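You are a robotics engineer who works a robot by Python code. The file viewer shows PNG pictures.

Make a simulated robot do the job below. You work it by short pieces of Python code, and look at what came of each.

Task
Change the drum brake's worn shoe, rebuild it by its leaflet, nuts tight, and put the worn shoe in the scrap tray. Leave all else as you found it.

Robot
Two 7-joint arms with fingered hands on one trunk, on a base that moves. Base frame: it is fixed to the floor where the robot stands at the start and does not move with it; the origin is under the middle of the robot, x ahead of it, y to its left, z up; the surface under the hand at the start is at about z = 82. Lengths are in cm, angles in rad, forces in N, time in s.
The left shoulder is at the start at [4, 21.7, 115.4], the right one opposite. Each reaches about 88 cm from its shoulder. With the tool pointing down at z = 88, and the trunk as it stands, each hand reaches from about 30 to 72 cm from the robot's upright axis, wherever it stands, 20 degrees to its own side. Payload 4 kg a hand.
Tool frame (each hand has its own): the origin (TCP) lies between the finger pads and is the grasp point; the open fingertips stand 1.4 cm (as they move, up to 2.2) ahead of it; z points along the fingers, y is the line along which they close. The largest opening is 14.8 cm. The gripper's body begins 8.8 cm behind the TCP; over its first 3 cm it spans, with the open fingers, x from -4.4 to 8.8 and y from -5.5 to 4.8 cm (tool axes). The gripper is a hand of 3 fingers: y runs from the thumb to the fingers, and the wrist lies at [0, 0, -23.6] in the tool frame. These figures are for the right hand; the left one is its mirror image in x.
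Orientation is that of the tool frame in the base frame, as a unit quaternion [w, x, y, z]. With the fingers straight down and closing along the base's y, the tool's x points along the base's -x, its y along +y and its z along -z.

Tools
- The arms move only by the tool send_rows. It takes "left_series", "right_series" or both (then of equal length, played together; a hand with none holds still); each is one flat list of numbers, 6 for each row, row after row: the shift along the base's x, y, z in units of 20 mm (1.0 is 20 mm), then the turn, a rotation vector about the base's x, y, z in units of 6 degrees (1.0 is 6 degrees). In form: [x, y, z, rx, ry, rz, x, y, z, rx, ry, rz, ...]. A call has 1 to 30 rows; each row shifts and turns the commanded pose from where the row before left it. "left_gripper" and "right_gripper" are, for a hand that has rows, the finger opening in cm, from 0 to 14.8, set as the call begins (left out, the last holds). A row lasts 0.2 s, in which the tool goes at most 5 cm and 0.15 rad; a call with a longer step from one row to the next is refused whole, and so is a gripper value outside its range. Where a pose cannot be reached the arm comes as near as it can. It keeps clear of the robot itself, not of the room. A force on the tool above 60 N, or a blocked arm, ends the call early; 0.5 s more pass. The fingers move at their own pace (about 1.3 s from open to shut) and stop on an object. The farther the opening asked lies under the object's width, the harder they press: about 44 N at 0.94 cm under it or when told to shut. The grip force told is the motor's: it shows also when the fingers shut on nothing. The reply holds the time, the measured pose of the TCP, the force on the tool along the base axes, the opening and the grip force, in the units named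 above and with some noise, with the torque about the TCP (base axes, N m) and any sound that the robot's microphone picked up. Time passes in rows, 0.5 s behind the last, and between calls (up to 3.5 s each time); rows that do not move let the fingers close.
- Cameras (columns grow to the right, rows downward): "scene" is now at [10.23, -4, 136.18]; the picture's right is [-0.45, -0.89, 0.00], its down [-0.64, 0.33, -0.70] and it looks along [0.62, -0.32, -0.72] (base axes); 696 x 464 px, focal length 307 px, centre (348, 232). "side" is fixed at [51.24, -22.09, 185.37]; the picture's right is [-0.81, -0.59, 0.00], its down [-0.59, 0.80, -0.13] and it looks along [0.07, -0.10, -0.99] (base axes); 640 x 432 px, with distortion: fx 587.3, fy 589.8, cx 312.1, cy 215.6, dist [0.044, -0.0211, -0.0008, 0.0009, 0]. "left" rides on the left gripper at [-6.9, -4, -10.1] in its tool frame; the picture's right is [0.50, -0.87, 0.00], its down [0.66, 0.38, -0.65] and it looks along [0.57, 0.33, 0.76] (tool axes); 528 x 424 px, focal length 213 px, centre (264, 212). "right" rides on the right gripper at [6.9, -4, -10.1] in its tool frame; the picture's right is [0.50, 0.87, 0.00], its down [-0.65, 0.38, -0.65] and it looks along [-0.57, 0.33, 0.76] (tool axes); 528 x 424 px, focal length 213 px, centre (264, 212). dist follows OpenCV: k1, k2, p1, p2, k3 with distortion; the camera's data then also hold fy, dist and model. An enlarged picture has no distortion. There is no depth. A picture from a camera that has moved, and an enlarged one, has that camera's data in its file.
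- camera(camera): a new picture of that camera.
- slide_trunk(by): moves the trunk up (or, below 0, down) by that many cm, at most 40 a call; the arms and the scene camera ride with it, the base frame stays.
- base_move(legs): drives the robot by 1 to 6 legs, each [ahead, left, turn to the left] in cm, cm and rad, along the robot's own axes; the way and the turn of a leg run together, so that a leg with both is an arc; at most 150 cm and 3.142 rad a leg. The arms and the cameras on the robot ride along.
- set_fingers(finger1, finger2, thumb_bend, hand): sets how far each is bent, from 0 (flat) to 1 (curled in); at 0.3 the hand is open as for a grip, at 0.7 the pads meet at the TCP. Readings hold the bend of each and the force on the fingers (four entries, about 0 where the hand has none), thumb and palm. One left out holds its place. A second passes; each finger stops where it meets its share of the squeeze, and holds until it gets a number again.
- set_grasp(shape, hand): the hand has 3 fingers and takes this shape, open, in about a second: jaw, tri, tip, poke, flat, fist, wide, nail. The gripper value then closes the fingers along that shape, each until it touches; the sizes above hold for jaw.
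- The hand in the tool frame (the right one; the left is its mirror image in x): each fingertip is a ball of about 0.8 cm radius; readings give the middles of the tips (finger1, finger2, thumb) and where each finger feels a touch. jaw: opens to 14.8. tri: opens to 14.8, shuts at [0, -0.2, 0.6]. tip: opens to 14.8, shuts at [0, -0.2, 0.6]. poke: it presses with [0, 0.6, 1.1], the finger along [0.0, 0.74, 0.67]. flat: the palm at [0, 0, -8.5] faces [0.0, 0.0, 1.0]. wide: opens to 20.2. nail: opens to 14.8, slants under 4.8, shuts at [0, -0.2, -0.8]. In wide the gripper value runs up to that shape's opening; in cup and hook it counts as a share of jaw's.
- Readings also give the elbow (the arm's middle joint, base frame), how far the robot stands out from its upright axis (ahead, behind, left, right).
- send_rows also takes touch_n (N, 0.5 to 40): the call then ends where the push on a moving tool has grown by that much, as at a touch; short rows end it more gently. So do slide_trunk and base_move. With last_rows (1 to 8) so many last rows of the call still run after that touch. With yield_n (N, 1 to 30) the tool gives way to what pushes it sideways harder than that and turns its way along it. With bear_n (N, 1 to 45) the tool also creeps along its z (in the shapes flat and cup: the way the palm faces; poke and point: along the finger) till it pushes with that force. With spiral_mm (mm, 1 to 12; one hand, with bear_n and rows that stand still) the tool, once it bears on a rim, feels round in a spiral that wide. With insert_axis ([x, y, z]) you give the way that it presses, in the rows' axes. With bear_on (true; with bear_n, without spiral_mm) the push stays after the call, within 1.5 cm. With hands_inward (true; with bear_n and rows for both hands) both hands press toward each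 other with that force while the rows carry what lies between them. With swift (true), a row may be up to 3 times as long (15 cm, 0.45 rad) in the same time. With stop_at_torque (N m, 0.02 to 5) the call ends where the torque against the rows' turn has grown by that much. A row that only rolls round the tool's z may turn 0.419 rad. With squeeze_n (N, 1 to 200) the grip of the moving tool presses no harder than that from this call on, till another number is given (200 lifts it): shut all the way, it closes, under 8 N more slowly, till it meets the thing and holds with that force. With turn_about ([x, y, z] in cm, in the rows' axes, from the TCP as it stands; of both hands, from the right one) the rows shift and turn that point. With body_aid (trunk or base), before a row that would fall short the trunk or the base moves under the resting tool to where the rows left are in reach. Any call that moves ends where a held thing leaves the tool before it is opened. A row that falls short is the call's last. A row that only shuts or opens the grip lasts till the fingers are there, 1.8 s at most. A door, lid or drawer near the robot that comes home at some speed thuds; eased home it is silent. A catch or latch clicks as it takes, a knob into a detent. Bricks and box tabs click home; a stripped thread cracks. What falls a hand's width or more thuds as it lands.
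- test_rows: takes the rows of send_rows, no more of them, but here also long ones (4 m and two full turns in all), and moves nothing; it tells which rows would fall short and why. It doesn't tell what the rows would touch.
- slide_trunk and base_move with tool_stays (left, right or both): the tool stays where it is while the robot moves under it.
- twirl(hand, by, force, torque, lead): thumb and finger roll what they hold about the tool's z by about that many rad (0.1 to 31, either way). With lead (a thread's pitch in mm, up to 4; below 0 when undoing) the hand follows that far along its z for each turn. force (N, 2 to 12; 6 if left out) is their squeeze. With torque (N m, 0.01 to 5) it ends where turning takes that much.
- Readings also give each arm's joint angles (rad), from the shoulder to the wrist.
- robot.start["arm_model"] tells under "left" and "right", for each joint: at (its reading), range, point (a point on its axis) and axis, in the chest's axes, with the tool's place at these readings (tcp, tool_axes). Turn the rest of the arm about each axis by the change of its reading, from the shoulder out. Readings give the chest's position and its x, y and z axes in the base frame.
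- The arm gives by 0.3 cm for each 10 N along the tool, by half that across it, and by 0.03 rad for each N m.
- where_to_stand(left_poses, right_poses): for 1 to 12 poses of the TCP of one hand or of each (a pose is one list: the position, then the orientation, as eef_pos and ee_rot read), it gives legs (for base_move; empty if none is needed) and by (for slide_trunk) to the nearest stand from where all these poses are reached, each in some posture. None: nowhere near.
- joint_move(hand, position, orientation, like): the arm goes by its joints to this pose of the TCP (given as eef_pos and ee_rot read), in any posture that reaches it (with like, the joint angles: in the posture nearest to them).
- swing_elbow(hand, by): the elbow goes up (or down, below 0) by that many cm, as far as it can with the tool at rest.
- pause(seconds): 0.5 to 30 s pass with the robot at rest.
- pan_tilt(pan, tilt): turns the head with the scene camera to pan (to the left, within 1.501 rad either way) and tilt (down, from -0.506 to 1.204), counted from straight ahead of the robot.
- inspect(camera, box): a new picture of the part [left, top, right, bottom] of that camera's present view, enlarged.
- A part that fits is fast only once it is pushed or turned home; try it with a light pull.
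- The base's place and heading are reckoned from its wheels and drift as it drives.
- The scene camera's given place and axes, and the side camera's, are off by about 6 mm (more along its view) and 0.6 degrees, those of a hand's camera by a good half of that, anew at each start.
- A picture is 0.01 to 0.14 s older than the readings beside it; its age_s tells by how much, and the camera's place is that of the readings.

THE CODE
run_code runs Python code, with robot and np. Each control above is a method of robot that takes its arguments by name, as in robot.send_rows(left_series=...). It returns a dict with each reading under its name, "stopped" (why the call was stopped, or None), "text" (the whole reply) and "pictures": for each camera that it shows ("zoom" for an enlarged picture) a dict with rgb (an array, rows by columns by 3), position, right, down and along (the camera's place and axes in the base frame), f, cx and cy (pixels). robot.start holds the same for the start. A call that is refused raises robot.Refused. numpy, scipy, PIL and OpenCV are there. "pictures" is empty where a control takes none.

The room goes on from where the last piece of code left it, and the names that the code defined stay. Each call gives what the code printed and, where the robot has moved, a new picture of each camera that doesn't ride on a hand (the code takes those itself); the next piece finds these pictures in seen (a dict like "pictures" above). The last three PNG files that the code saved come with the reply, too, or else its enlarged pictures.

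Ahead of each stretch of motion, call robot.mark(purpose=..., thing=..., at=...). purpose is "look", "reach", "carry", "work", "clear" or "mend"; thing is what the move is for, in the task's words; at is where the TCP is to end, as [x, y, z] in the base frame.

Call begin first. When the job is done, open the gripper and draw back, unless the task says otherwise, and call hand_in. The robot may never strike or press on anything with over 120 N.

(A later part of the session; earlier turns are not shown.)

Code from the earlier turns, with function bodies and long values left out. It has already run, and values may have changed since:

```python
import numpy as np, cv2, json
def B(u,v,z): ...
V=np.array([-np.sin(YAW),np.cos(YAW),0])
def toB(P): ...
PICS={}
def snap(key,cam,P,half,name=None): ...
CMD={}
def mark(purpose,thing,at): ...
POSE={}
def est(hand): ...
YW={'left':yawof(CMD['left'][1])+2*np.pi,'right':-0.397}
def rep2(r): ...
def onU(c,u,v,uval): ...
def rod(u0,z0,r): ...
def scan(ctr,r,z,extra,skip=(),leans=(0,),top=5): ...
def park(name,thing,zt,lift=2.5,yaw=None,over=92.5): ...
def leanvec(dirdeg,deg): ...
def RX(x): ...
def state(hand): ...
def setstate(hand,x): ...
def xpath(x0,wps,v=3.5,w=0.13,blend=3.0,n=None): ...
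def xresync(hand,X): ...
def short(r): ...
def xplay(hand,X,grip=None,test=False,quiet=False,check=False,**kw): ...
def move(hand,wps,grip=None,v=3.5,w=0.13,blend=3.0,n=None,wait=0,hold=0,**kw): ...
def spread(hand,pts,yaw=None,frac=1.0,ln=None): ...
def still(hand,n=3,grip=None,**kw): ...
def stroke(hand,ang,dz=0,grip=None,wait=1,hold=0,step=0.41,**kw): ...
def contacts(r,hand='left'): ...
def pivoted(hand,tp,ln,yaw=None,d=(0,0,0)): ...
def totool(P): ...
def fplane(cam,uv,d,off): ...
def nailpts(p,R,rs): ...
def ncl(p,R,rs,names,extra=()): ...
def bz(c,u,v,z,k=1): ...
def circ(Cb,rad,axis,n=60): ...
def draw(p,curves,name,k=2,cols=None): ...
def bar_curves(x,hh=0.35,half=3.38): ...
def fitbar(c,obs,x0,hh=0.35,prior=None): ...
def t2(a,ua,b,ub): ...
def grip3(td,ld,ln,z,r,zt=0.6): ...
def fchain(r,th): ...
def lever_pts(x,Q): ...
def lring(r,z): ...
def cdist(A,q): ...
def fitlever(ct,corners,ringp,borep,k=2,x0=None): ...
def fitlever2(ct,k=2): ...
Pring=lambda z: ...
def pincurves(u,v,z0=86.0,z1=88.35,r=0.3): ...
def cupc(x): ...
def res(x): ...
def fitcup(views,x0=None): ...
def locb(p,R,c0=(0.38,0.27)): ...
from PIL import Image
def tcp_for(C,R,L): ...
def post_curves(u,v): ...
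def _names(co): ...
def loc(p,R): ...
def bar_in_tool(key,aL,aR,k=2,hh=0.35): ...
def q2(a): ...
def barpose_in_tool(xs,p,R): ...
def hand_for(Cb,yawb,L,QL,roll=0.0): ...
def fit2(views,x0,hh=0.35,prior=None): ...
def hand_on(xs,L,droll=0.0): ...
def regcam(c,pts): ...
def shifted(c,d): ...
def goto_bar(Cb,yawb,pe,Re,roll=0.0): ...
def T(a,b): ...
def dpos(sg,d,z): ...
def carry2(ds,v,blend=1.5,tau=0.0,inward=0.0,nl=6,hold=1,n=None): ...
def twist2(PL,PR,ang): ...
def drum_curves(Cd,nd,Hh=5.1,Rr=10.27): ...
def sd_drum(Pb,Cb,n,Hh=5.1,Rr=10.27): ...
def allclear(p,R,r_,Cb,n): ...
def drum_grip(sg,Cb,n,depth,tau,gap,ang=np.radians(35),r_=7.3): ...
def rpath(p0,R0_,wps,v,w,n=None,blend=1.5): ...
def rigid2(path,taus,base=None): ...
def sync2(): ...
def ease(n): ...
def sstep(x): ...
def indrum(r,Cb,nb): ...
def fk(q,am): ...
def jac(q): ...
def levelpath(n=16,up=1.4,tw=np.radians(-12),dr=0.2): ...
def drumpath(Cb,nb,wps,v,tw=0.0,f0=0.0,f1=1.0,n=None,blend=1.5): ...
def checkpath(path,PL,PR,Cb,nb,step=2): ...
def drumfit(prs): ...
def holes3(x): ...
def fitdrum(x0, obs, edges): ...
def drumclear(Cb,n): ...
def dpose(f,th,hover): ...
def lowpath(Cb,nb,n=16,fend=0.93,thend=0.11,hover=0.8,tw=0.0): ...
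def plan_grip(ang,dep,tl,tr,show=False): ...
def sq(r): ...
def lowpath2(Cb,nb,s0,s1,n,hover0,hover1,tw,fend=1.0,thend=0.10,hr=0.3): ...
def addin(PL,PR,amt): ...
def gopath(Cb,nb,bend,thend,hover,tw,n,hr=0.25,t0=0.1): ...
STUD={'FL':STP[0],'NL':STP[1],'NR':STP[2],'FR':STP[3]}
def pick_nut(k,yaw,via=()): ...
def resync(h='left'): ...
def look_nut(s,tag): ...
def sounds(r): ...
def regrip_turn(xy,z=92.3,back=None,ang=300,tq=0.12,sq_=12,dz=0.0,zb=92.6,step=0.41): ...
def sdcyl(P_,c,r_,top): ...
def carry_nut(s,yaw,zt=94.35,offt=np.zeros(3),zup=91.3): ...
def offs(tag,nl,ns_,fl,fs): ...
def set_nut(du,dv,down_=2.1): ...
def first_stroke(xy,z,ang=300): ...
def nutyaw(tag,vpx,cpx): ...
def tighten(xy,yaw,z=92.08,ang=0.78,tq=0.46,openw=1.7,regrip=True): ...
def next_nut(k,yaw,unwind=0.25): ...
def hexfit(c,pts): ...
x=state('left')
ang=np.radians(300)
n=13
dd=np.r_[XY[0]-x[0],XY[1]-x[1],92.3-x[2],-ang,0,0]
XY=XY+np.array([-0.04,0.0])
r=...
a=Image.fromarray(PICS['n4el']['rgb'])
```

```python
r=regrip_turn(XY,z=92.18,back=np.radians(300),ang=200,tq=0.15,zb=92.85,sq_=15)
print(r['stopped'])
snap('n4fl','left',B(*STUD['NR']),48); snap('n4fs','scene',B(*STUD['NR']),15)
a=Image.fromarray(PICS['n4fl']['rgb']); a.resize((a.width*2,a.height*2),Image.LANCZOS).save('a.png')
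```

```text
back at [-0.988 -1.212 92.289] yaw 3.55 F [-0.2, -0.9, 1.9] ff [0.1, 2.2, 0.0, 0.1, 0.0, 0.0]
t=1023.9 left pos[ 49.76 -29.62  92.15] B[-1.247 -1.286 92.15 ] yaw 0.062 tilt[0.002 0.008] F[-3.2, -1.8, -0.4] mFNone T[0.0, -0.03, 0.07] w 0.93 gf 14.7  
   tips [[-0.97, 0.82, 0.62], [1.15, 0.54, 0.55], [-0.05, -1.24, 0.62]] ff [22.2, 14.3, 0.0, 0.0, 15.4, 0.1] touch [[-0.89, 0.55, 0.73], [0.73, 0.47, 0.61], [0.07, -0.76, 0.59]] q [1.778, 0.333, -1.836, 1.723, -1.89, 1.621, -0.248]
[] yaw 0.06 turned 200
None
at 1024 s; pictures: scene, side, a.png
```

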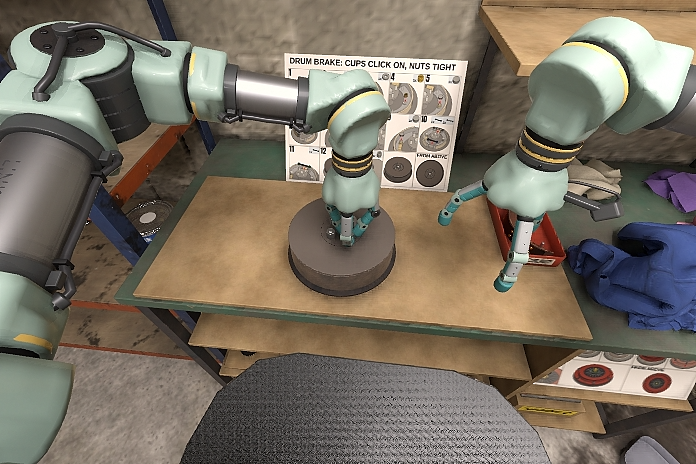

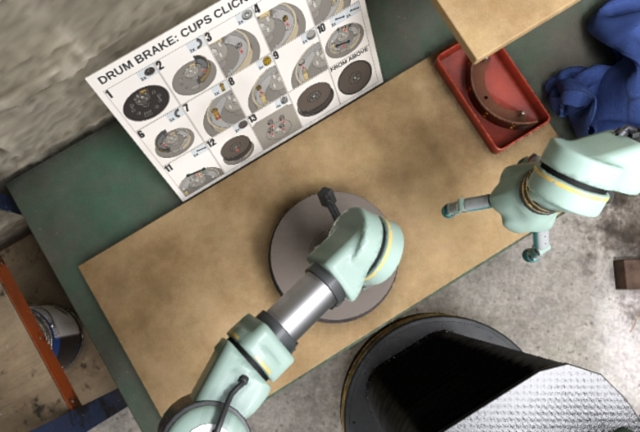

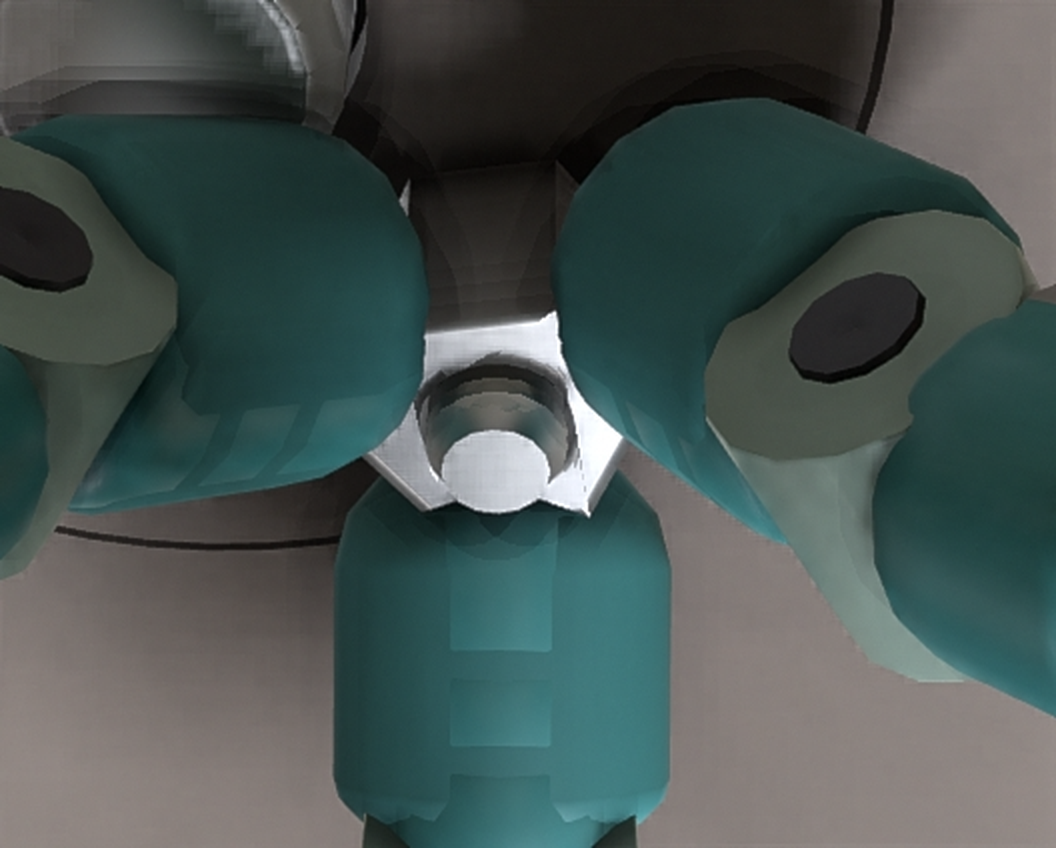

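```python
def st(ang,sq,step,tag,dz=0):
    r=stroke('left',ang,dz=dz,grip=0,wait=0,step=step,squeeze_n=sq); print(sounds(r),'yaw',round(YW['left'],2),r['stopped'])
    snap(tag+'l','left',B(*STUD['NR']),48); POSE[tag+'l']=('left',)+tuple(est('left'))
    a=Image.fromarray(PICS[tag+'l']['rgb']); a.resize((a.width*2,a.height*2),Image.LANCZOS).save('a.png')
    return r
r=st(-np.radians(42),21,0.15,'n4g')
```

```text
t=1025.5 left pos[ 49.72 -29.62  92.1 ] B[-1.284 -1.301 92.1  ] yaw -0.674 tilt[0.001 0.004] F[-3.2, -2.5, 0.0] mFNone T[0.0, 0.01, 0.07] w 0.97 gf 21.0  
   tips [[-1.04, 0.67, 0.51], [1.13, 0.67, 0.67], [-0.05, -1.24, 0.62]] ff [22.7, 19.3, 0.1, 0.0, 21.2, 0.0] touch [[-0.75, 0.5, 0.59], [0.62, 0.52, 0.55], [0.08, -0.74, 0.6]] q [1.817, 0.325, -1.89, 1.728, -1.834, 1.555, -0.967]
[] yaw -0.67 None
at 1025 s; pictures: scene, side, a.png
```

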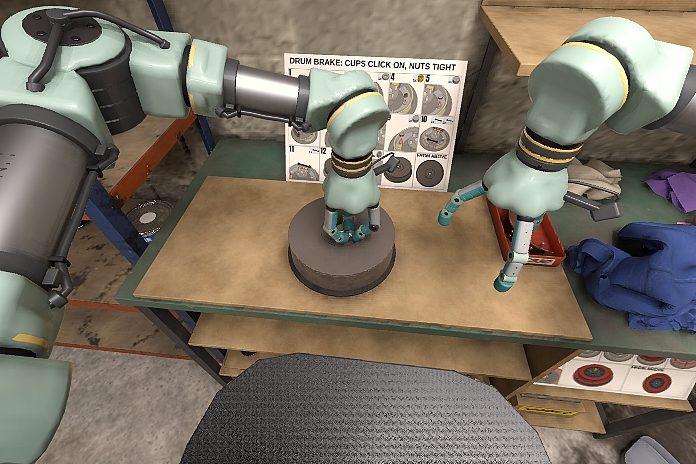

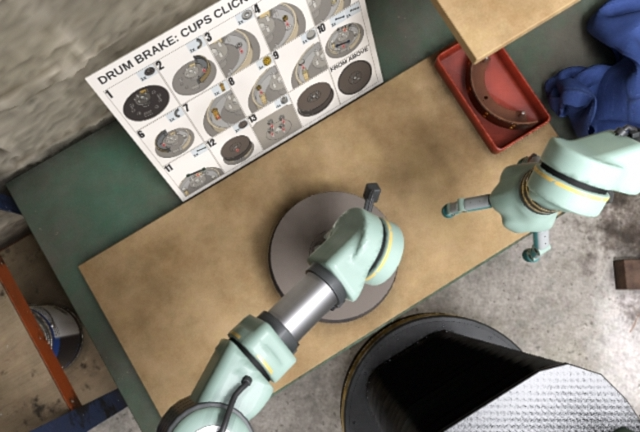

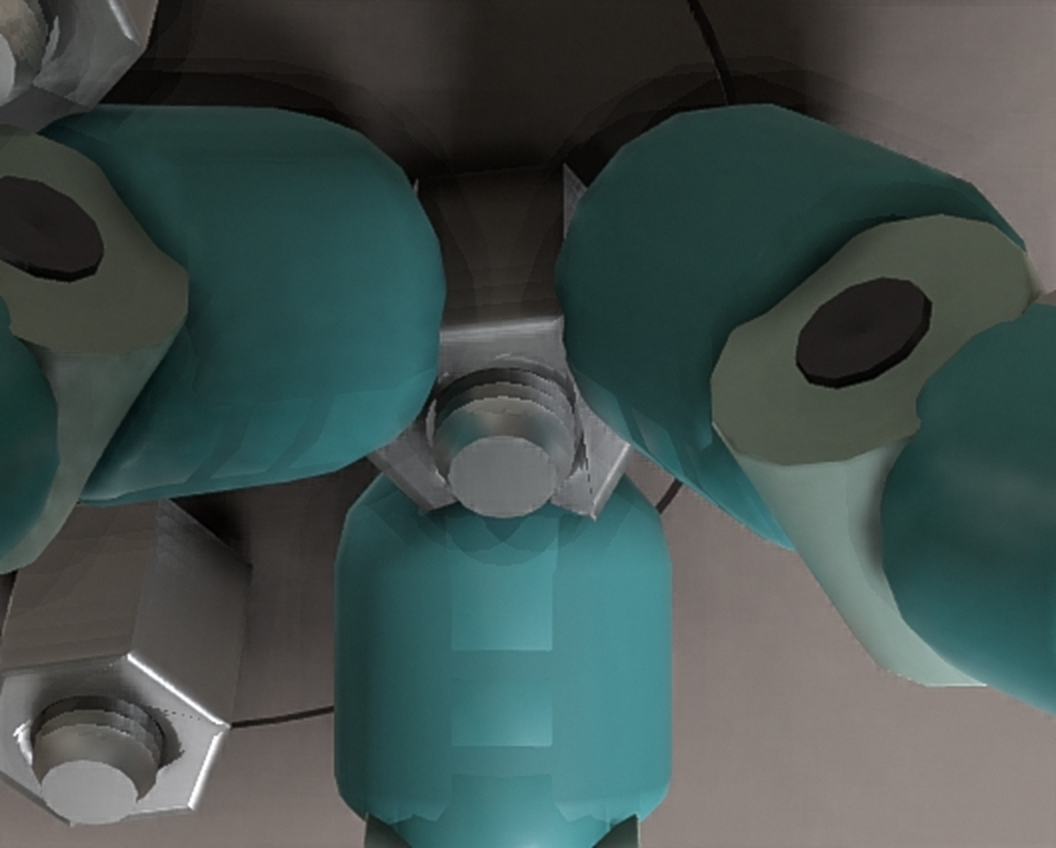

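```python
def st2(ang,sq,step,tag,dxy=(0,0),dz=0):
    x=state('left'); n=int(np.ceil(abs(ang)/step-1e-9)); dd=np.r_[dxy[0],dxy[1],dz,ang,0,0]
    r=xplay('left',[x+dd*(i+1)/n for i in range(n)],0,squeeze_n=sq); print(sounds(r),'yaw',round(YW['left'],2),r['stopped'])
    snap(tag+'l','left',B(*STUD['NR']),48); POSE[tag+'l']=('left',)+tuple(est('left'))
    a=Image.fromarray(PICS[tag+'l']['rgb']); a.resize((a.width*2,a.height*2),Image.LANCZOS).save('a.png')
    return r
r=st2(-0.27,28,0.09,'n4h',dxy=(-0.04,-0.03),dz=-0.03)
```

```text
t=1026.8 left pos[ 49.85 -29.7   92.08] B[-1.133 -1.326 92.08 ] yaw -0.943 tilt[0.003 0.001] F[-4.1, 0.2, 0.2] mFNone T[-0.06, -0.08, 0.22] w 1.0 gf 27.4  
   tips [[-0.85, 0.85, 0.49], [1.1, 0.6, 0.61], [-0.04, -1.13, 0.55]] ff [29.1, 28.5, 0.0, 0.0, 29.1, 0.0] touch [[-0.62, 0.64, 0.52], [0.72, 0.52, 0.52], [0.02, -0.69, 0.47]] q [1.827, 0.321, -1.908, 1.728, -1.817, 1.532, -1.225]
[] yaw -0.94 None
at 1027 s; pictures: scene, side, a.png
```

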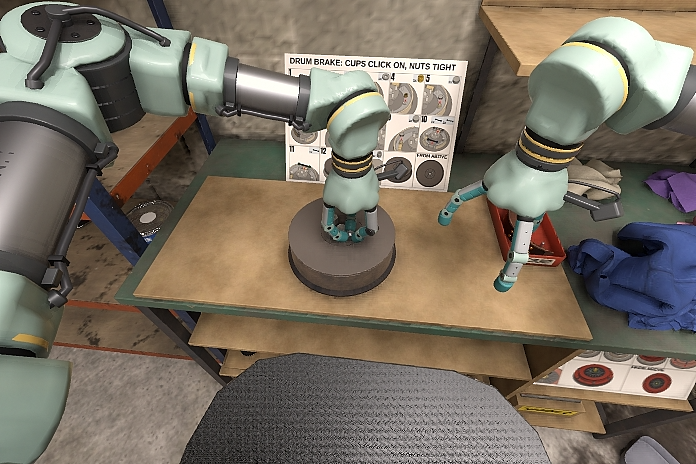

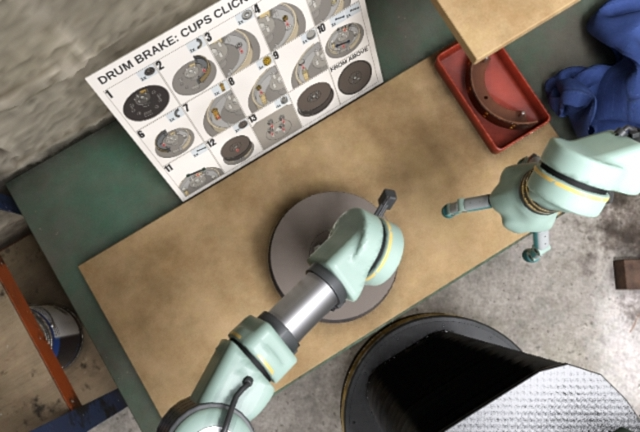

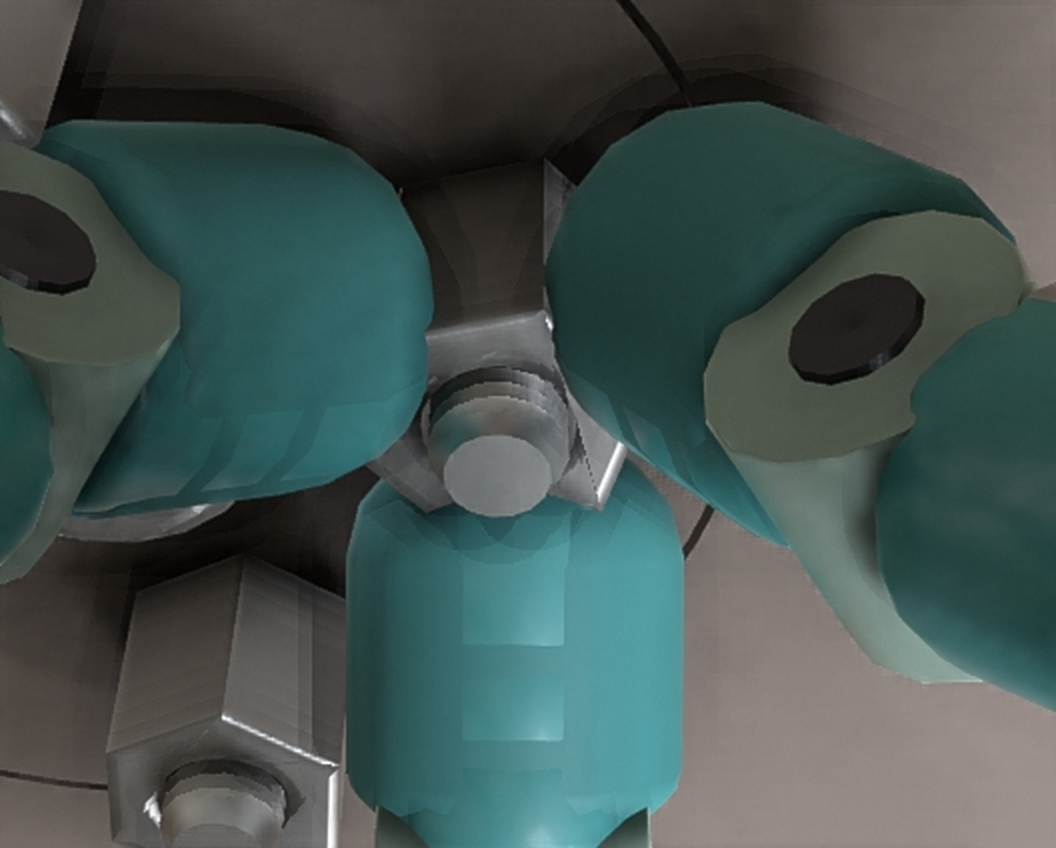

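```python
r=st2(-0.27,39,0.09,'n4i',dxy=(-0.05,0.0),dz=-0.03)
```

```text
t=1028.1 left pos[ 49.82 -29.71  92.04] B[-1.157 -1.346 92.04 ] yaw -1.208 tilt[-0.002  0.001] F[-4.2, -3.2, 0.5] mFNone T[0.01, 0.01, 0.32] w 1.05 gf 38.9  
   tips [[-0.78, 0.95, 0.55], [1.19, 0.63, 0.49], [-0.04, -1.13, 0.55]] ff [34.1, 39.5, 0.0, 0.0, 42.0, 0.0] touch [[-0.5, 0.62, 0.57], [0.74, 0.51, 0.52], [0.11, -0.69, 0.39]] q [1.838, 0.318, -1.923, 1.728, -1.798, 1.515, -1.489]
[] yaw -1.21 None
at 1028 s; pictures: scene, side, a.png
```

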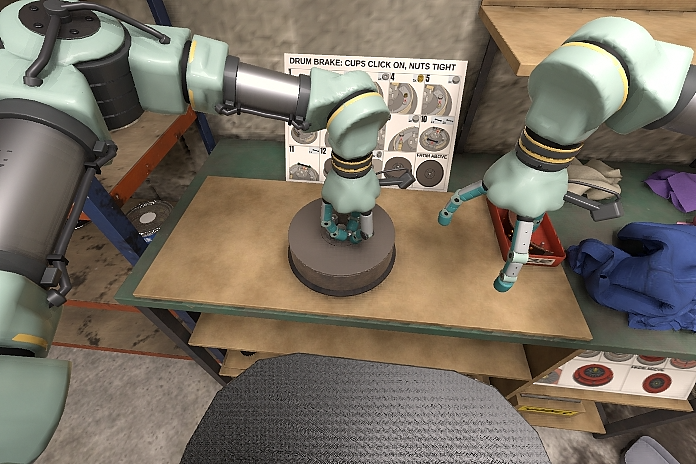

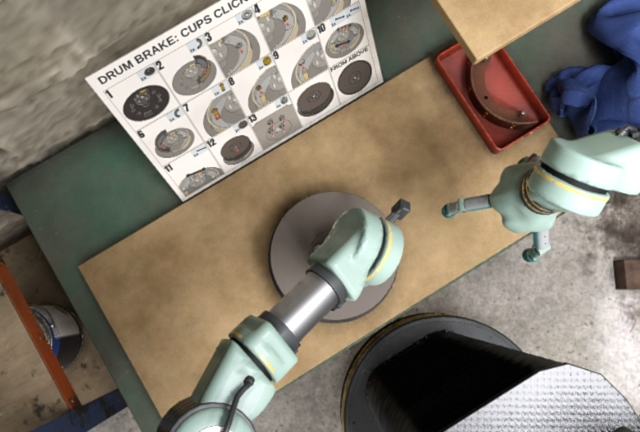

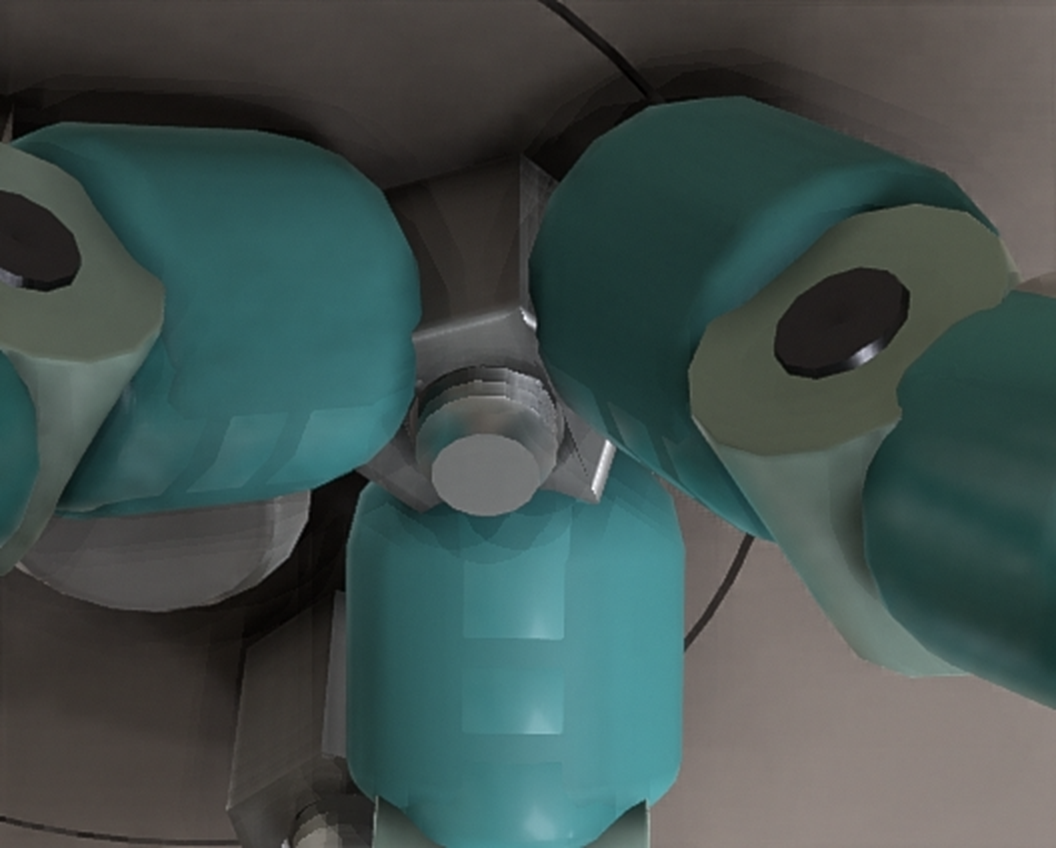

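```python
r=st2(-0.18,44,0.06,'n4j',dxy=(-0.04,-0.03),dz=-0.02)
```

```text
t=1029.4 left pos[ 49.71 -29.5   91.98] B[-1.339 -1.193 91.98 ] yaw -1.381 tilt[-0.003  0.003] F[-4.0, -1.4, -0.6] mFNone T[0.07, -0.06, 0.46] w 1.05 gf 44.5  
   tips [[-0.77, 1.04, 0.46], [1.19, 0.63, 0.49], [-0.05, -0.99, 0.59]] ff [39.9, 50.1, 0.0, 0.0, 47.1, 0.0] touch [[-0.52, 0.56, 0.58], [0.79, 0.5, 0.55], [0.1, -0.68, 0.55]] q [1.845, 0.314, -1.934, 1.726, -1.785, 1.504, -1.662]
[] yaw -1.39 None
at 1029 s; pictures: scene, side, a.png
```

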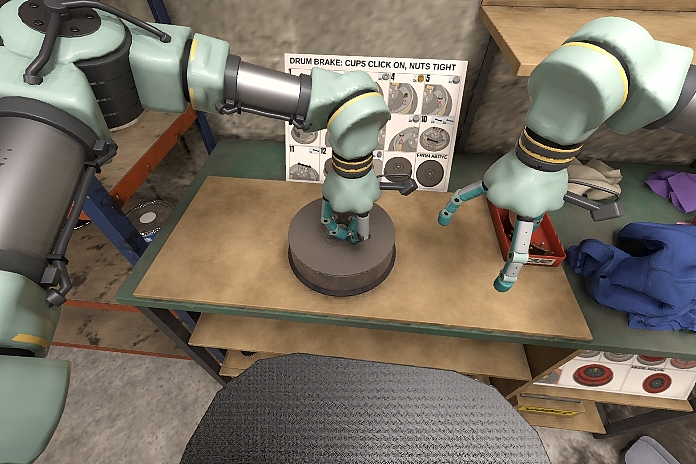

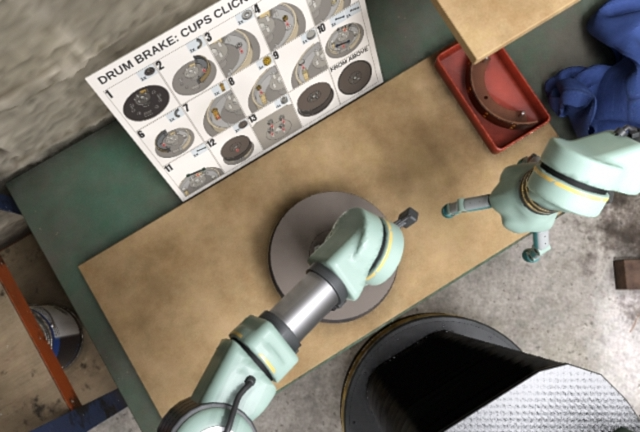

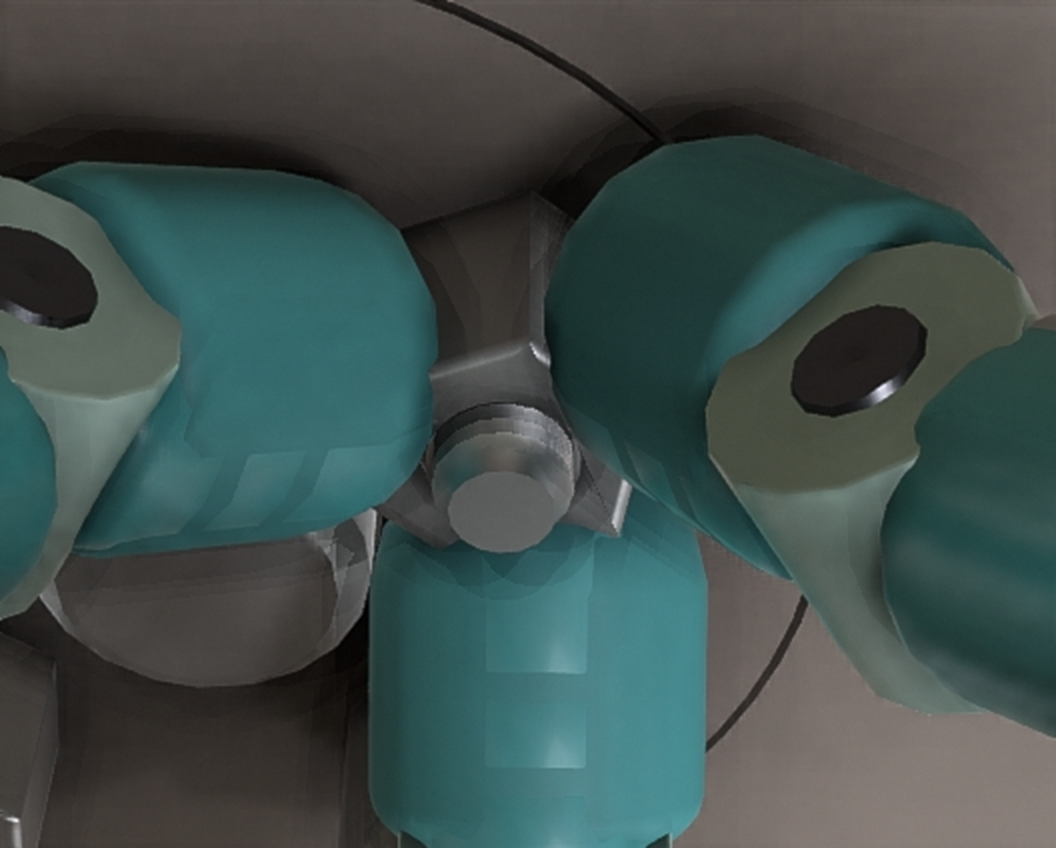

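```python
r=st2(-0.10,44,0.05,'n4k',dxy=(-0.02,-0.01))
```

```text
t=1030.5 left pos[ 49.69 -29.48  92.  ] B[-1.365 -1.182 92.   ] yaw -1.476 tilt[0.001 0.007] F[-4.2, 0.0, 0.5] mFNone T[0.23, -0.16, 0.56] w 1.05 gf 43.4  
   tips [[-0.77, 1.04, 0.46], [1.19, 0.63, 0.49], [-0.05, -0.99, 0.59]] ff [42.0, 58.4, 0.1, 0.0, 47.0, 0.1] touch [[-0.62, 0.59, 0.41], [0.75, 0.48, 0.48], [0.09, -0.66, 0.58]] q [1.85, 0.309, -1.941, 1.726, -1.782, 1.503, -1.752]
[] yaw -1.49 None
at 1030 s; pictures: scene, side, a.png
```

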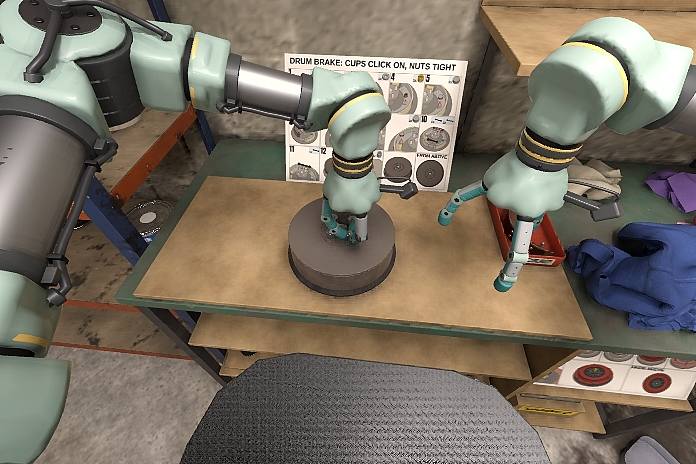

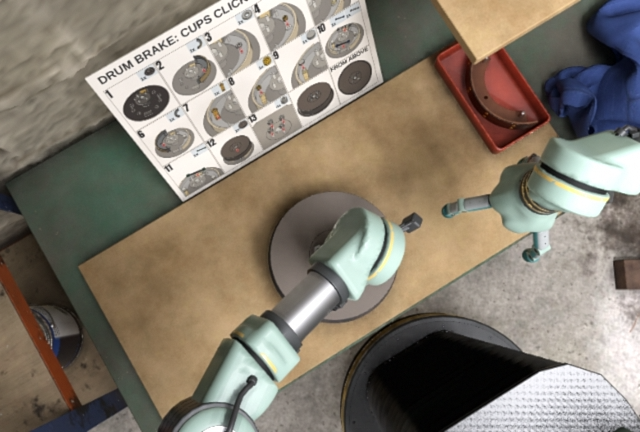

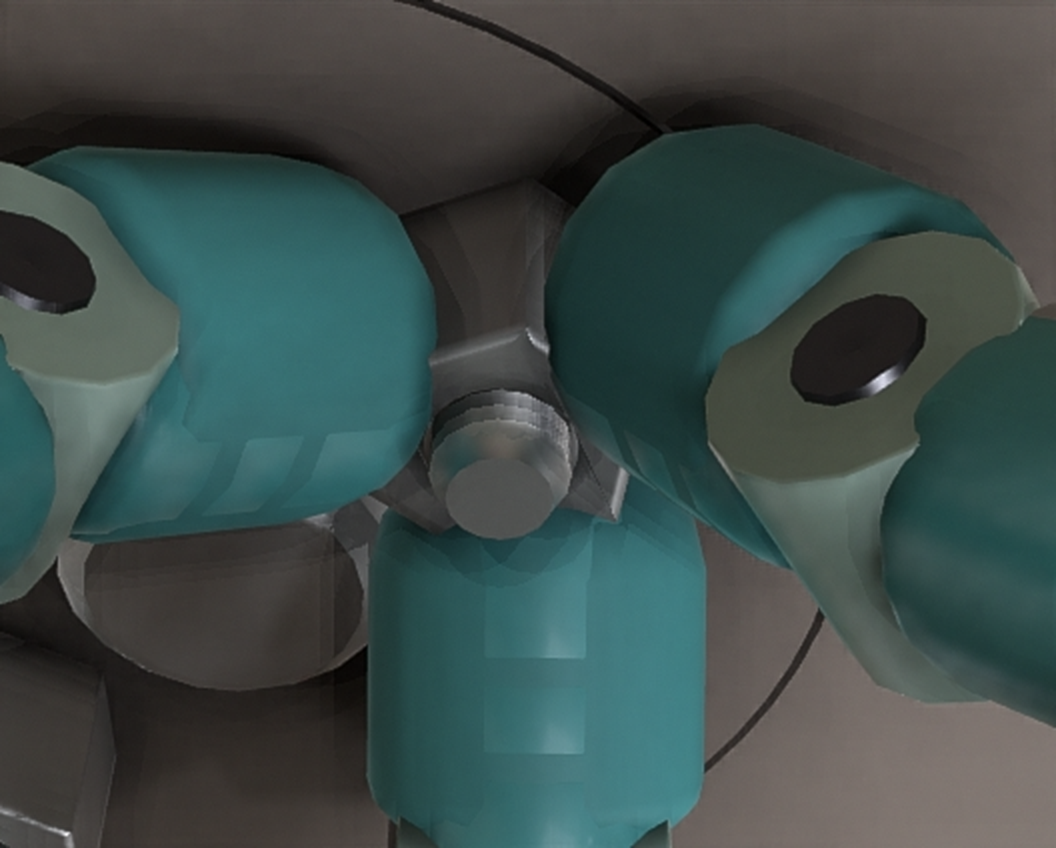

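```python
x=state('left'); p=x[:3]; tgt=B(-7,19,101)
mark('clear','nut',tgt)
uw=0.2
X=[x+[0,0,0,uw*0.5,0,0],x+[0,0,0.1,uw,0,0],x+[0,0,0.6,uw,0,0],x+[0,0,1.5,uw,0,0],x+[0,0,2.6,uw,0,0],x+[0,0,3.8,uw,0,0]]
r=xplay('left',X,1.75,quiet=True); print('lifted',r['left_force'],r['stopped'],sounds(r))
assert not r['stopped']
p,R=resync()
X=xpath(state('left'),[(p+[0,0,2.5]+2.0*V,YW['left']+0.1,(0,0)),(tgt,-0.5,(0,0))],v=[1.8,3],w=0.14,blend=2.0)
print(len(X))
r=xplay('left',X,9.0,check=True); print(sounds(r))
c=B(0.54,0.61,91.5)
snap('fin_s','scene',c,22); snap('fin_t','side',c,26)
for k,n in (('fin_s','a.png'),('fin_t','b.png')):
    a=Image.fromarray(PICS[k]['rgb']); a.resize((a.width*2,a.height*2),Image.LANCZOS).save(n)
a=Image.fromarray(PICS['k_f2']['rgb']); a.resize((a.width*2,a.height*2),Image.LANCZOS).save('c.png')
```

```text
lifted [-0.4, 0.2, 0.3] None []
11
t=1035.4 left pos[ 52.22  -8.61 101.  ] B[ -6.898  19.099 101.   ] yaw -0.503 tilt[0.009 0.004] F[-0.6, 0.2, -0.3] mFNone T[0.02, 0.01, -0.02] w 8.97 gf 0.0  
   tips [[-4.57, 2.76, 0.65], [4.47, 2.57, 0.61], [-0.04, -5.36, 0.61]] ff [0.0, 0.1, 0.1, 0.0, 0.0, 0.1] touch None q [2.121, 0.885, -1.976, 2.054, -1.803, 1.745, -1.131]
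[]
at 1035 s; pictures: scene, side, a.png, b.png, c.png
```

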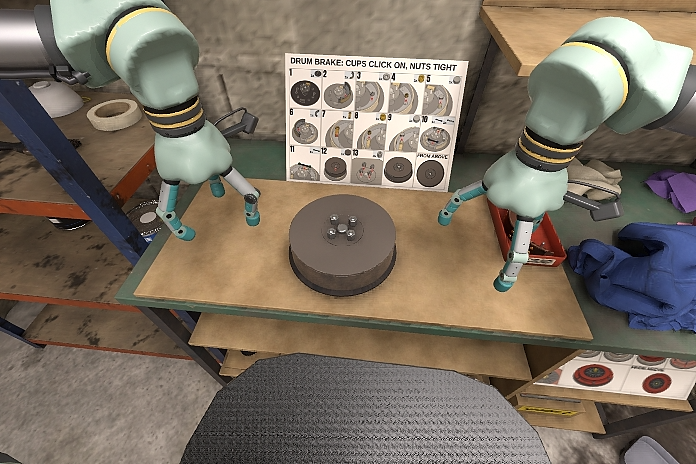

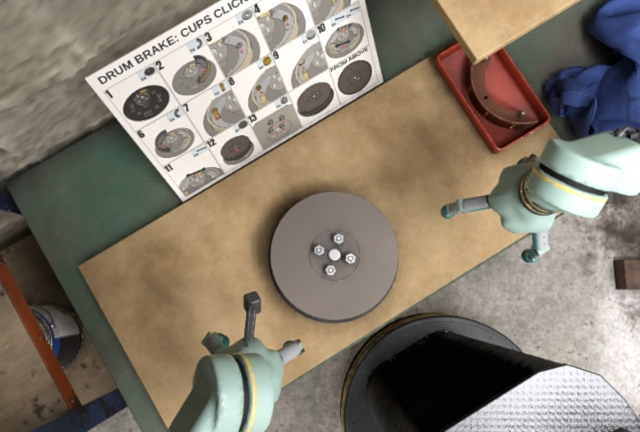

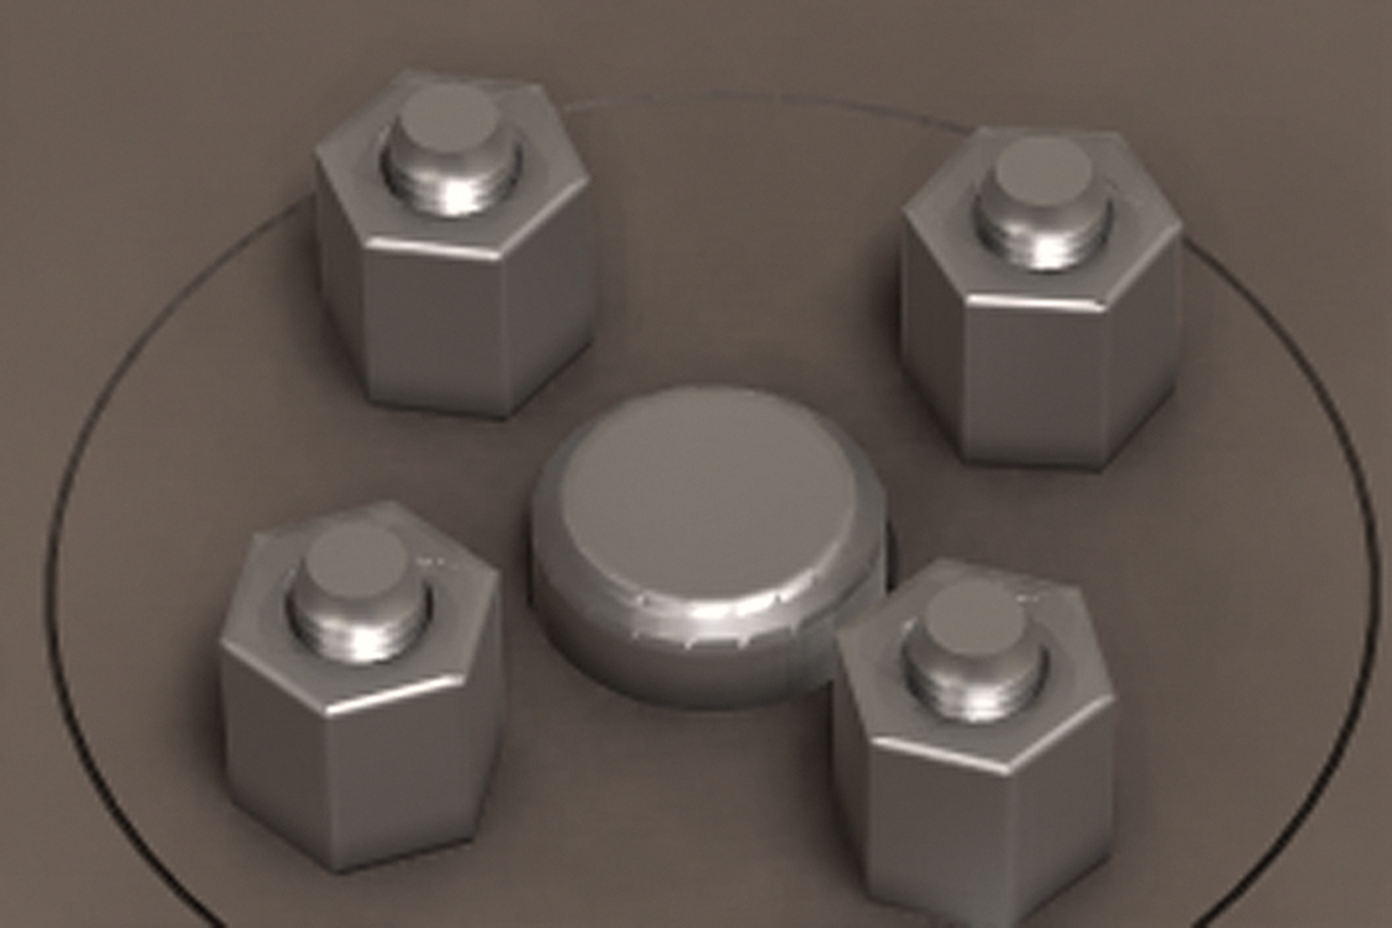

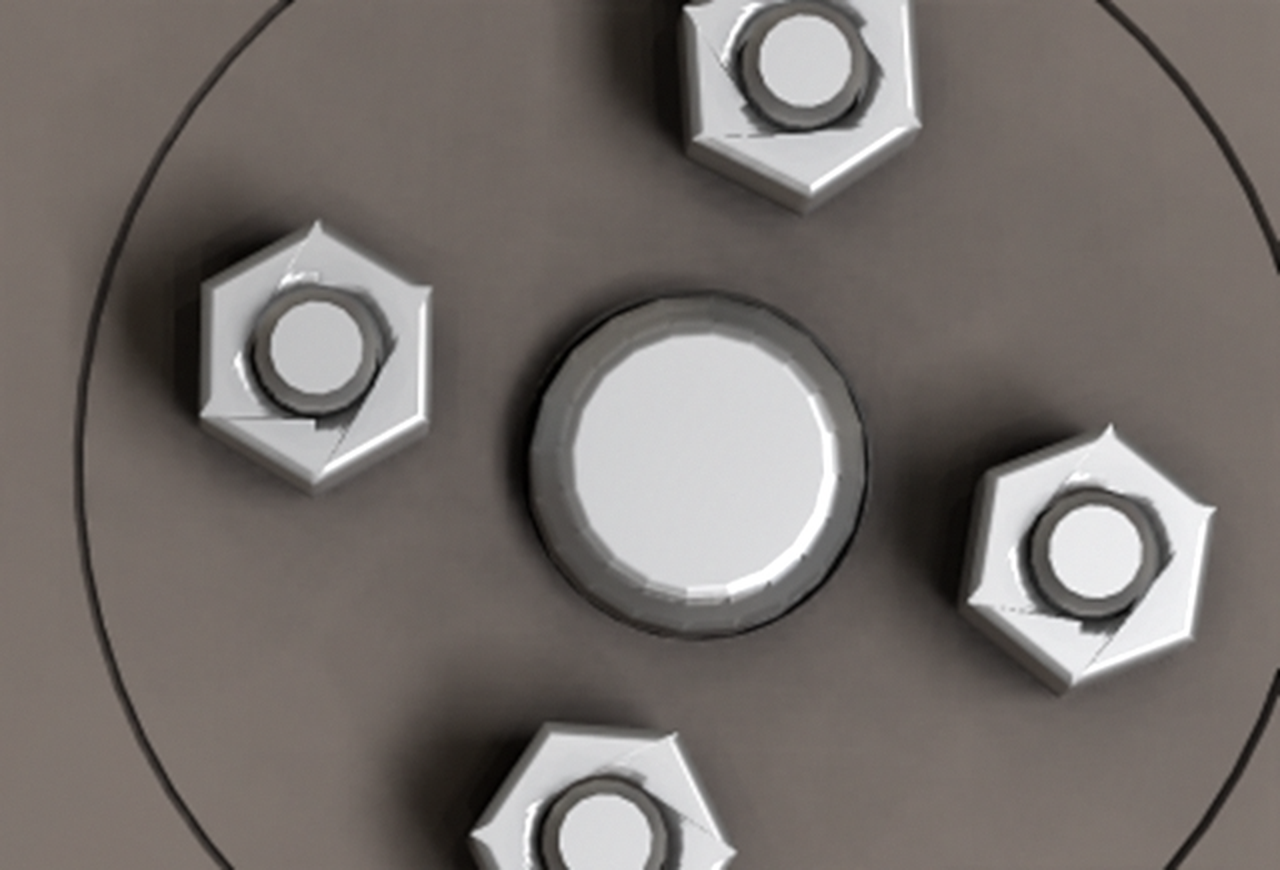

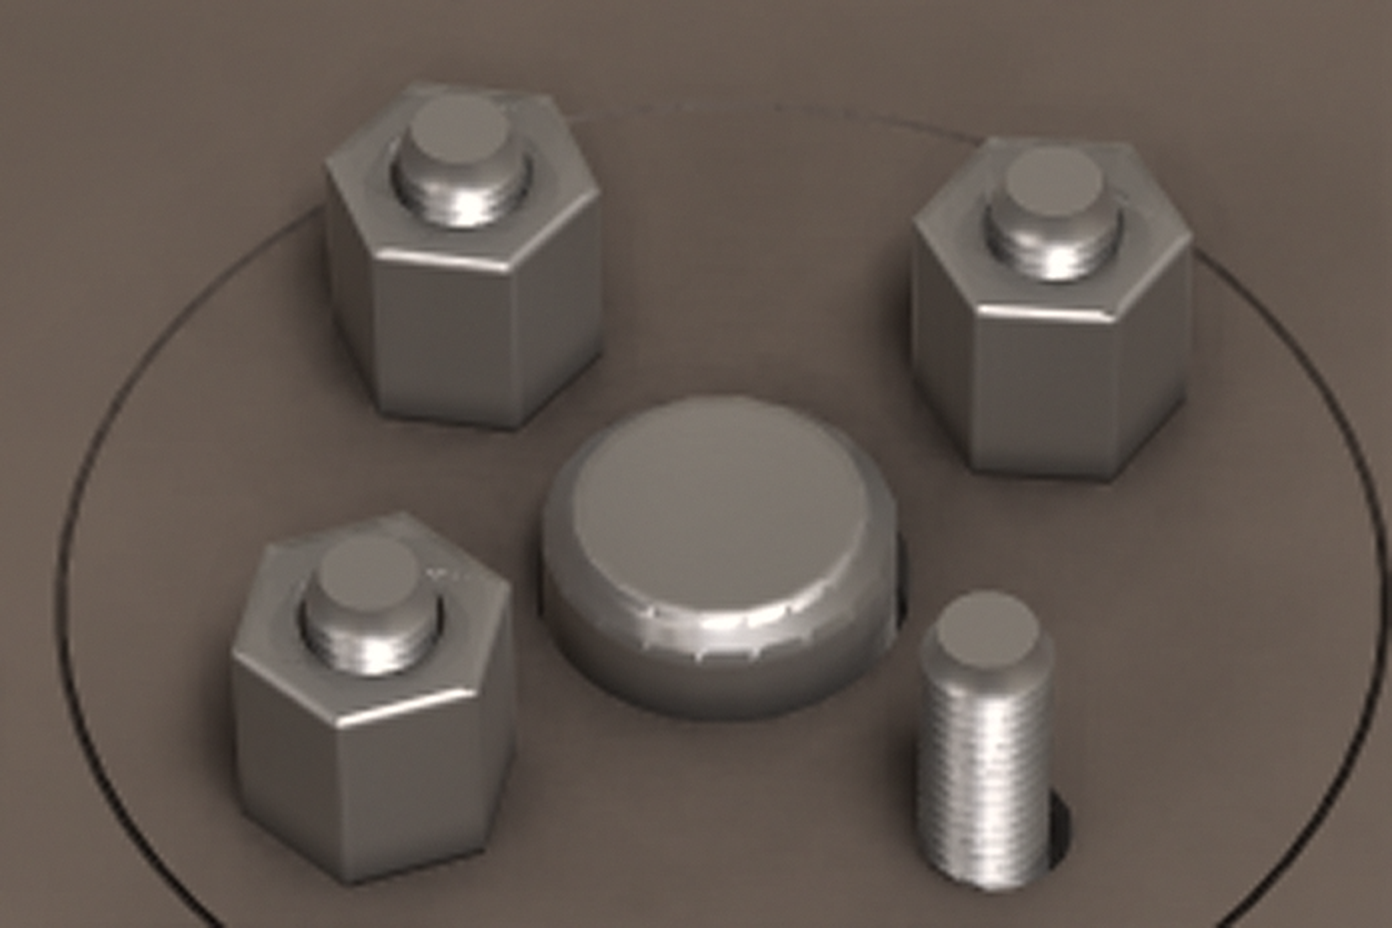

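```python
s0=robot.start['pictures']['side']['rgb']; s1=robot.camera(camera='side')['pictures']['side']['rgb']
W=Image.new('RGB',(1280,864))
W.paste(Image.fromarray(s0),(0,0)); W.paste(Image.fromarray(s1),(640,0))
df=np.clip(np.abs(s0.astype(int)-s1.astype(int)).sum(2)*1.5,0,255).astype('uint8')
W.paste(Image.fromarray(df).convert('RGB'),(0,432))
z=robot.inspect(camera='side',box=[400,20,600,170])['pictures']['zoom']['rgb']
W.paste(Image.fromarray(z).resize((640,432)),(640,432)); W.save('a.png')
z=robot.inspect(camera='scene',box=[262,185,427,305])['pictures']['zoom']['rgb']
Image.fromarray(z).resize((1100,800),Image.LANCZOS).save('b.png')
z=robot.inspect(camera='scene',box=[270,45,485,200])['pictures']['zoom']['rgb']
Image.fromarray(z).resize((1290,930),Image.LANCZOS).save('c.png')
```

```text
at 1035 s; pictures: a.png, b.png, c.png
```

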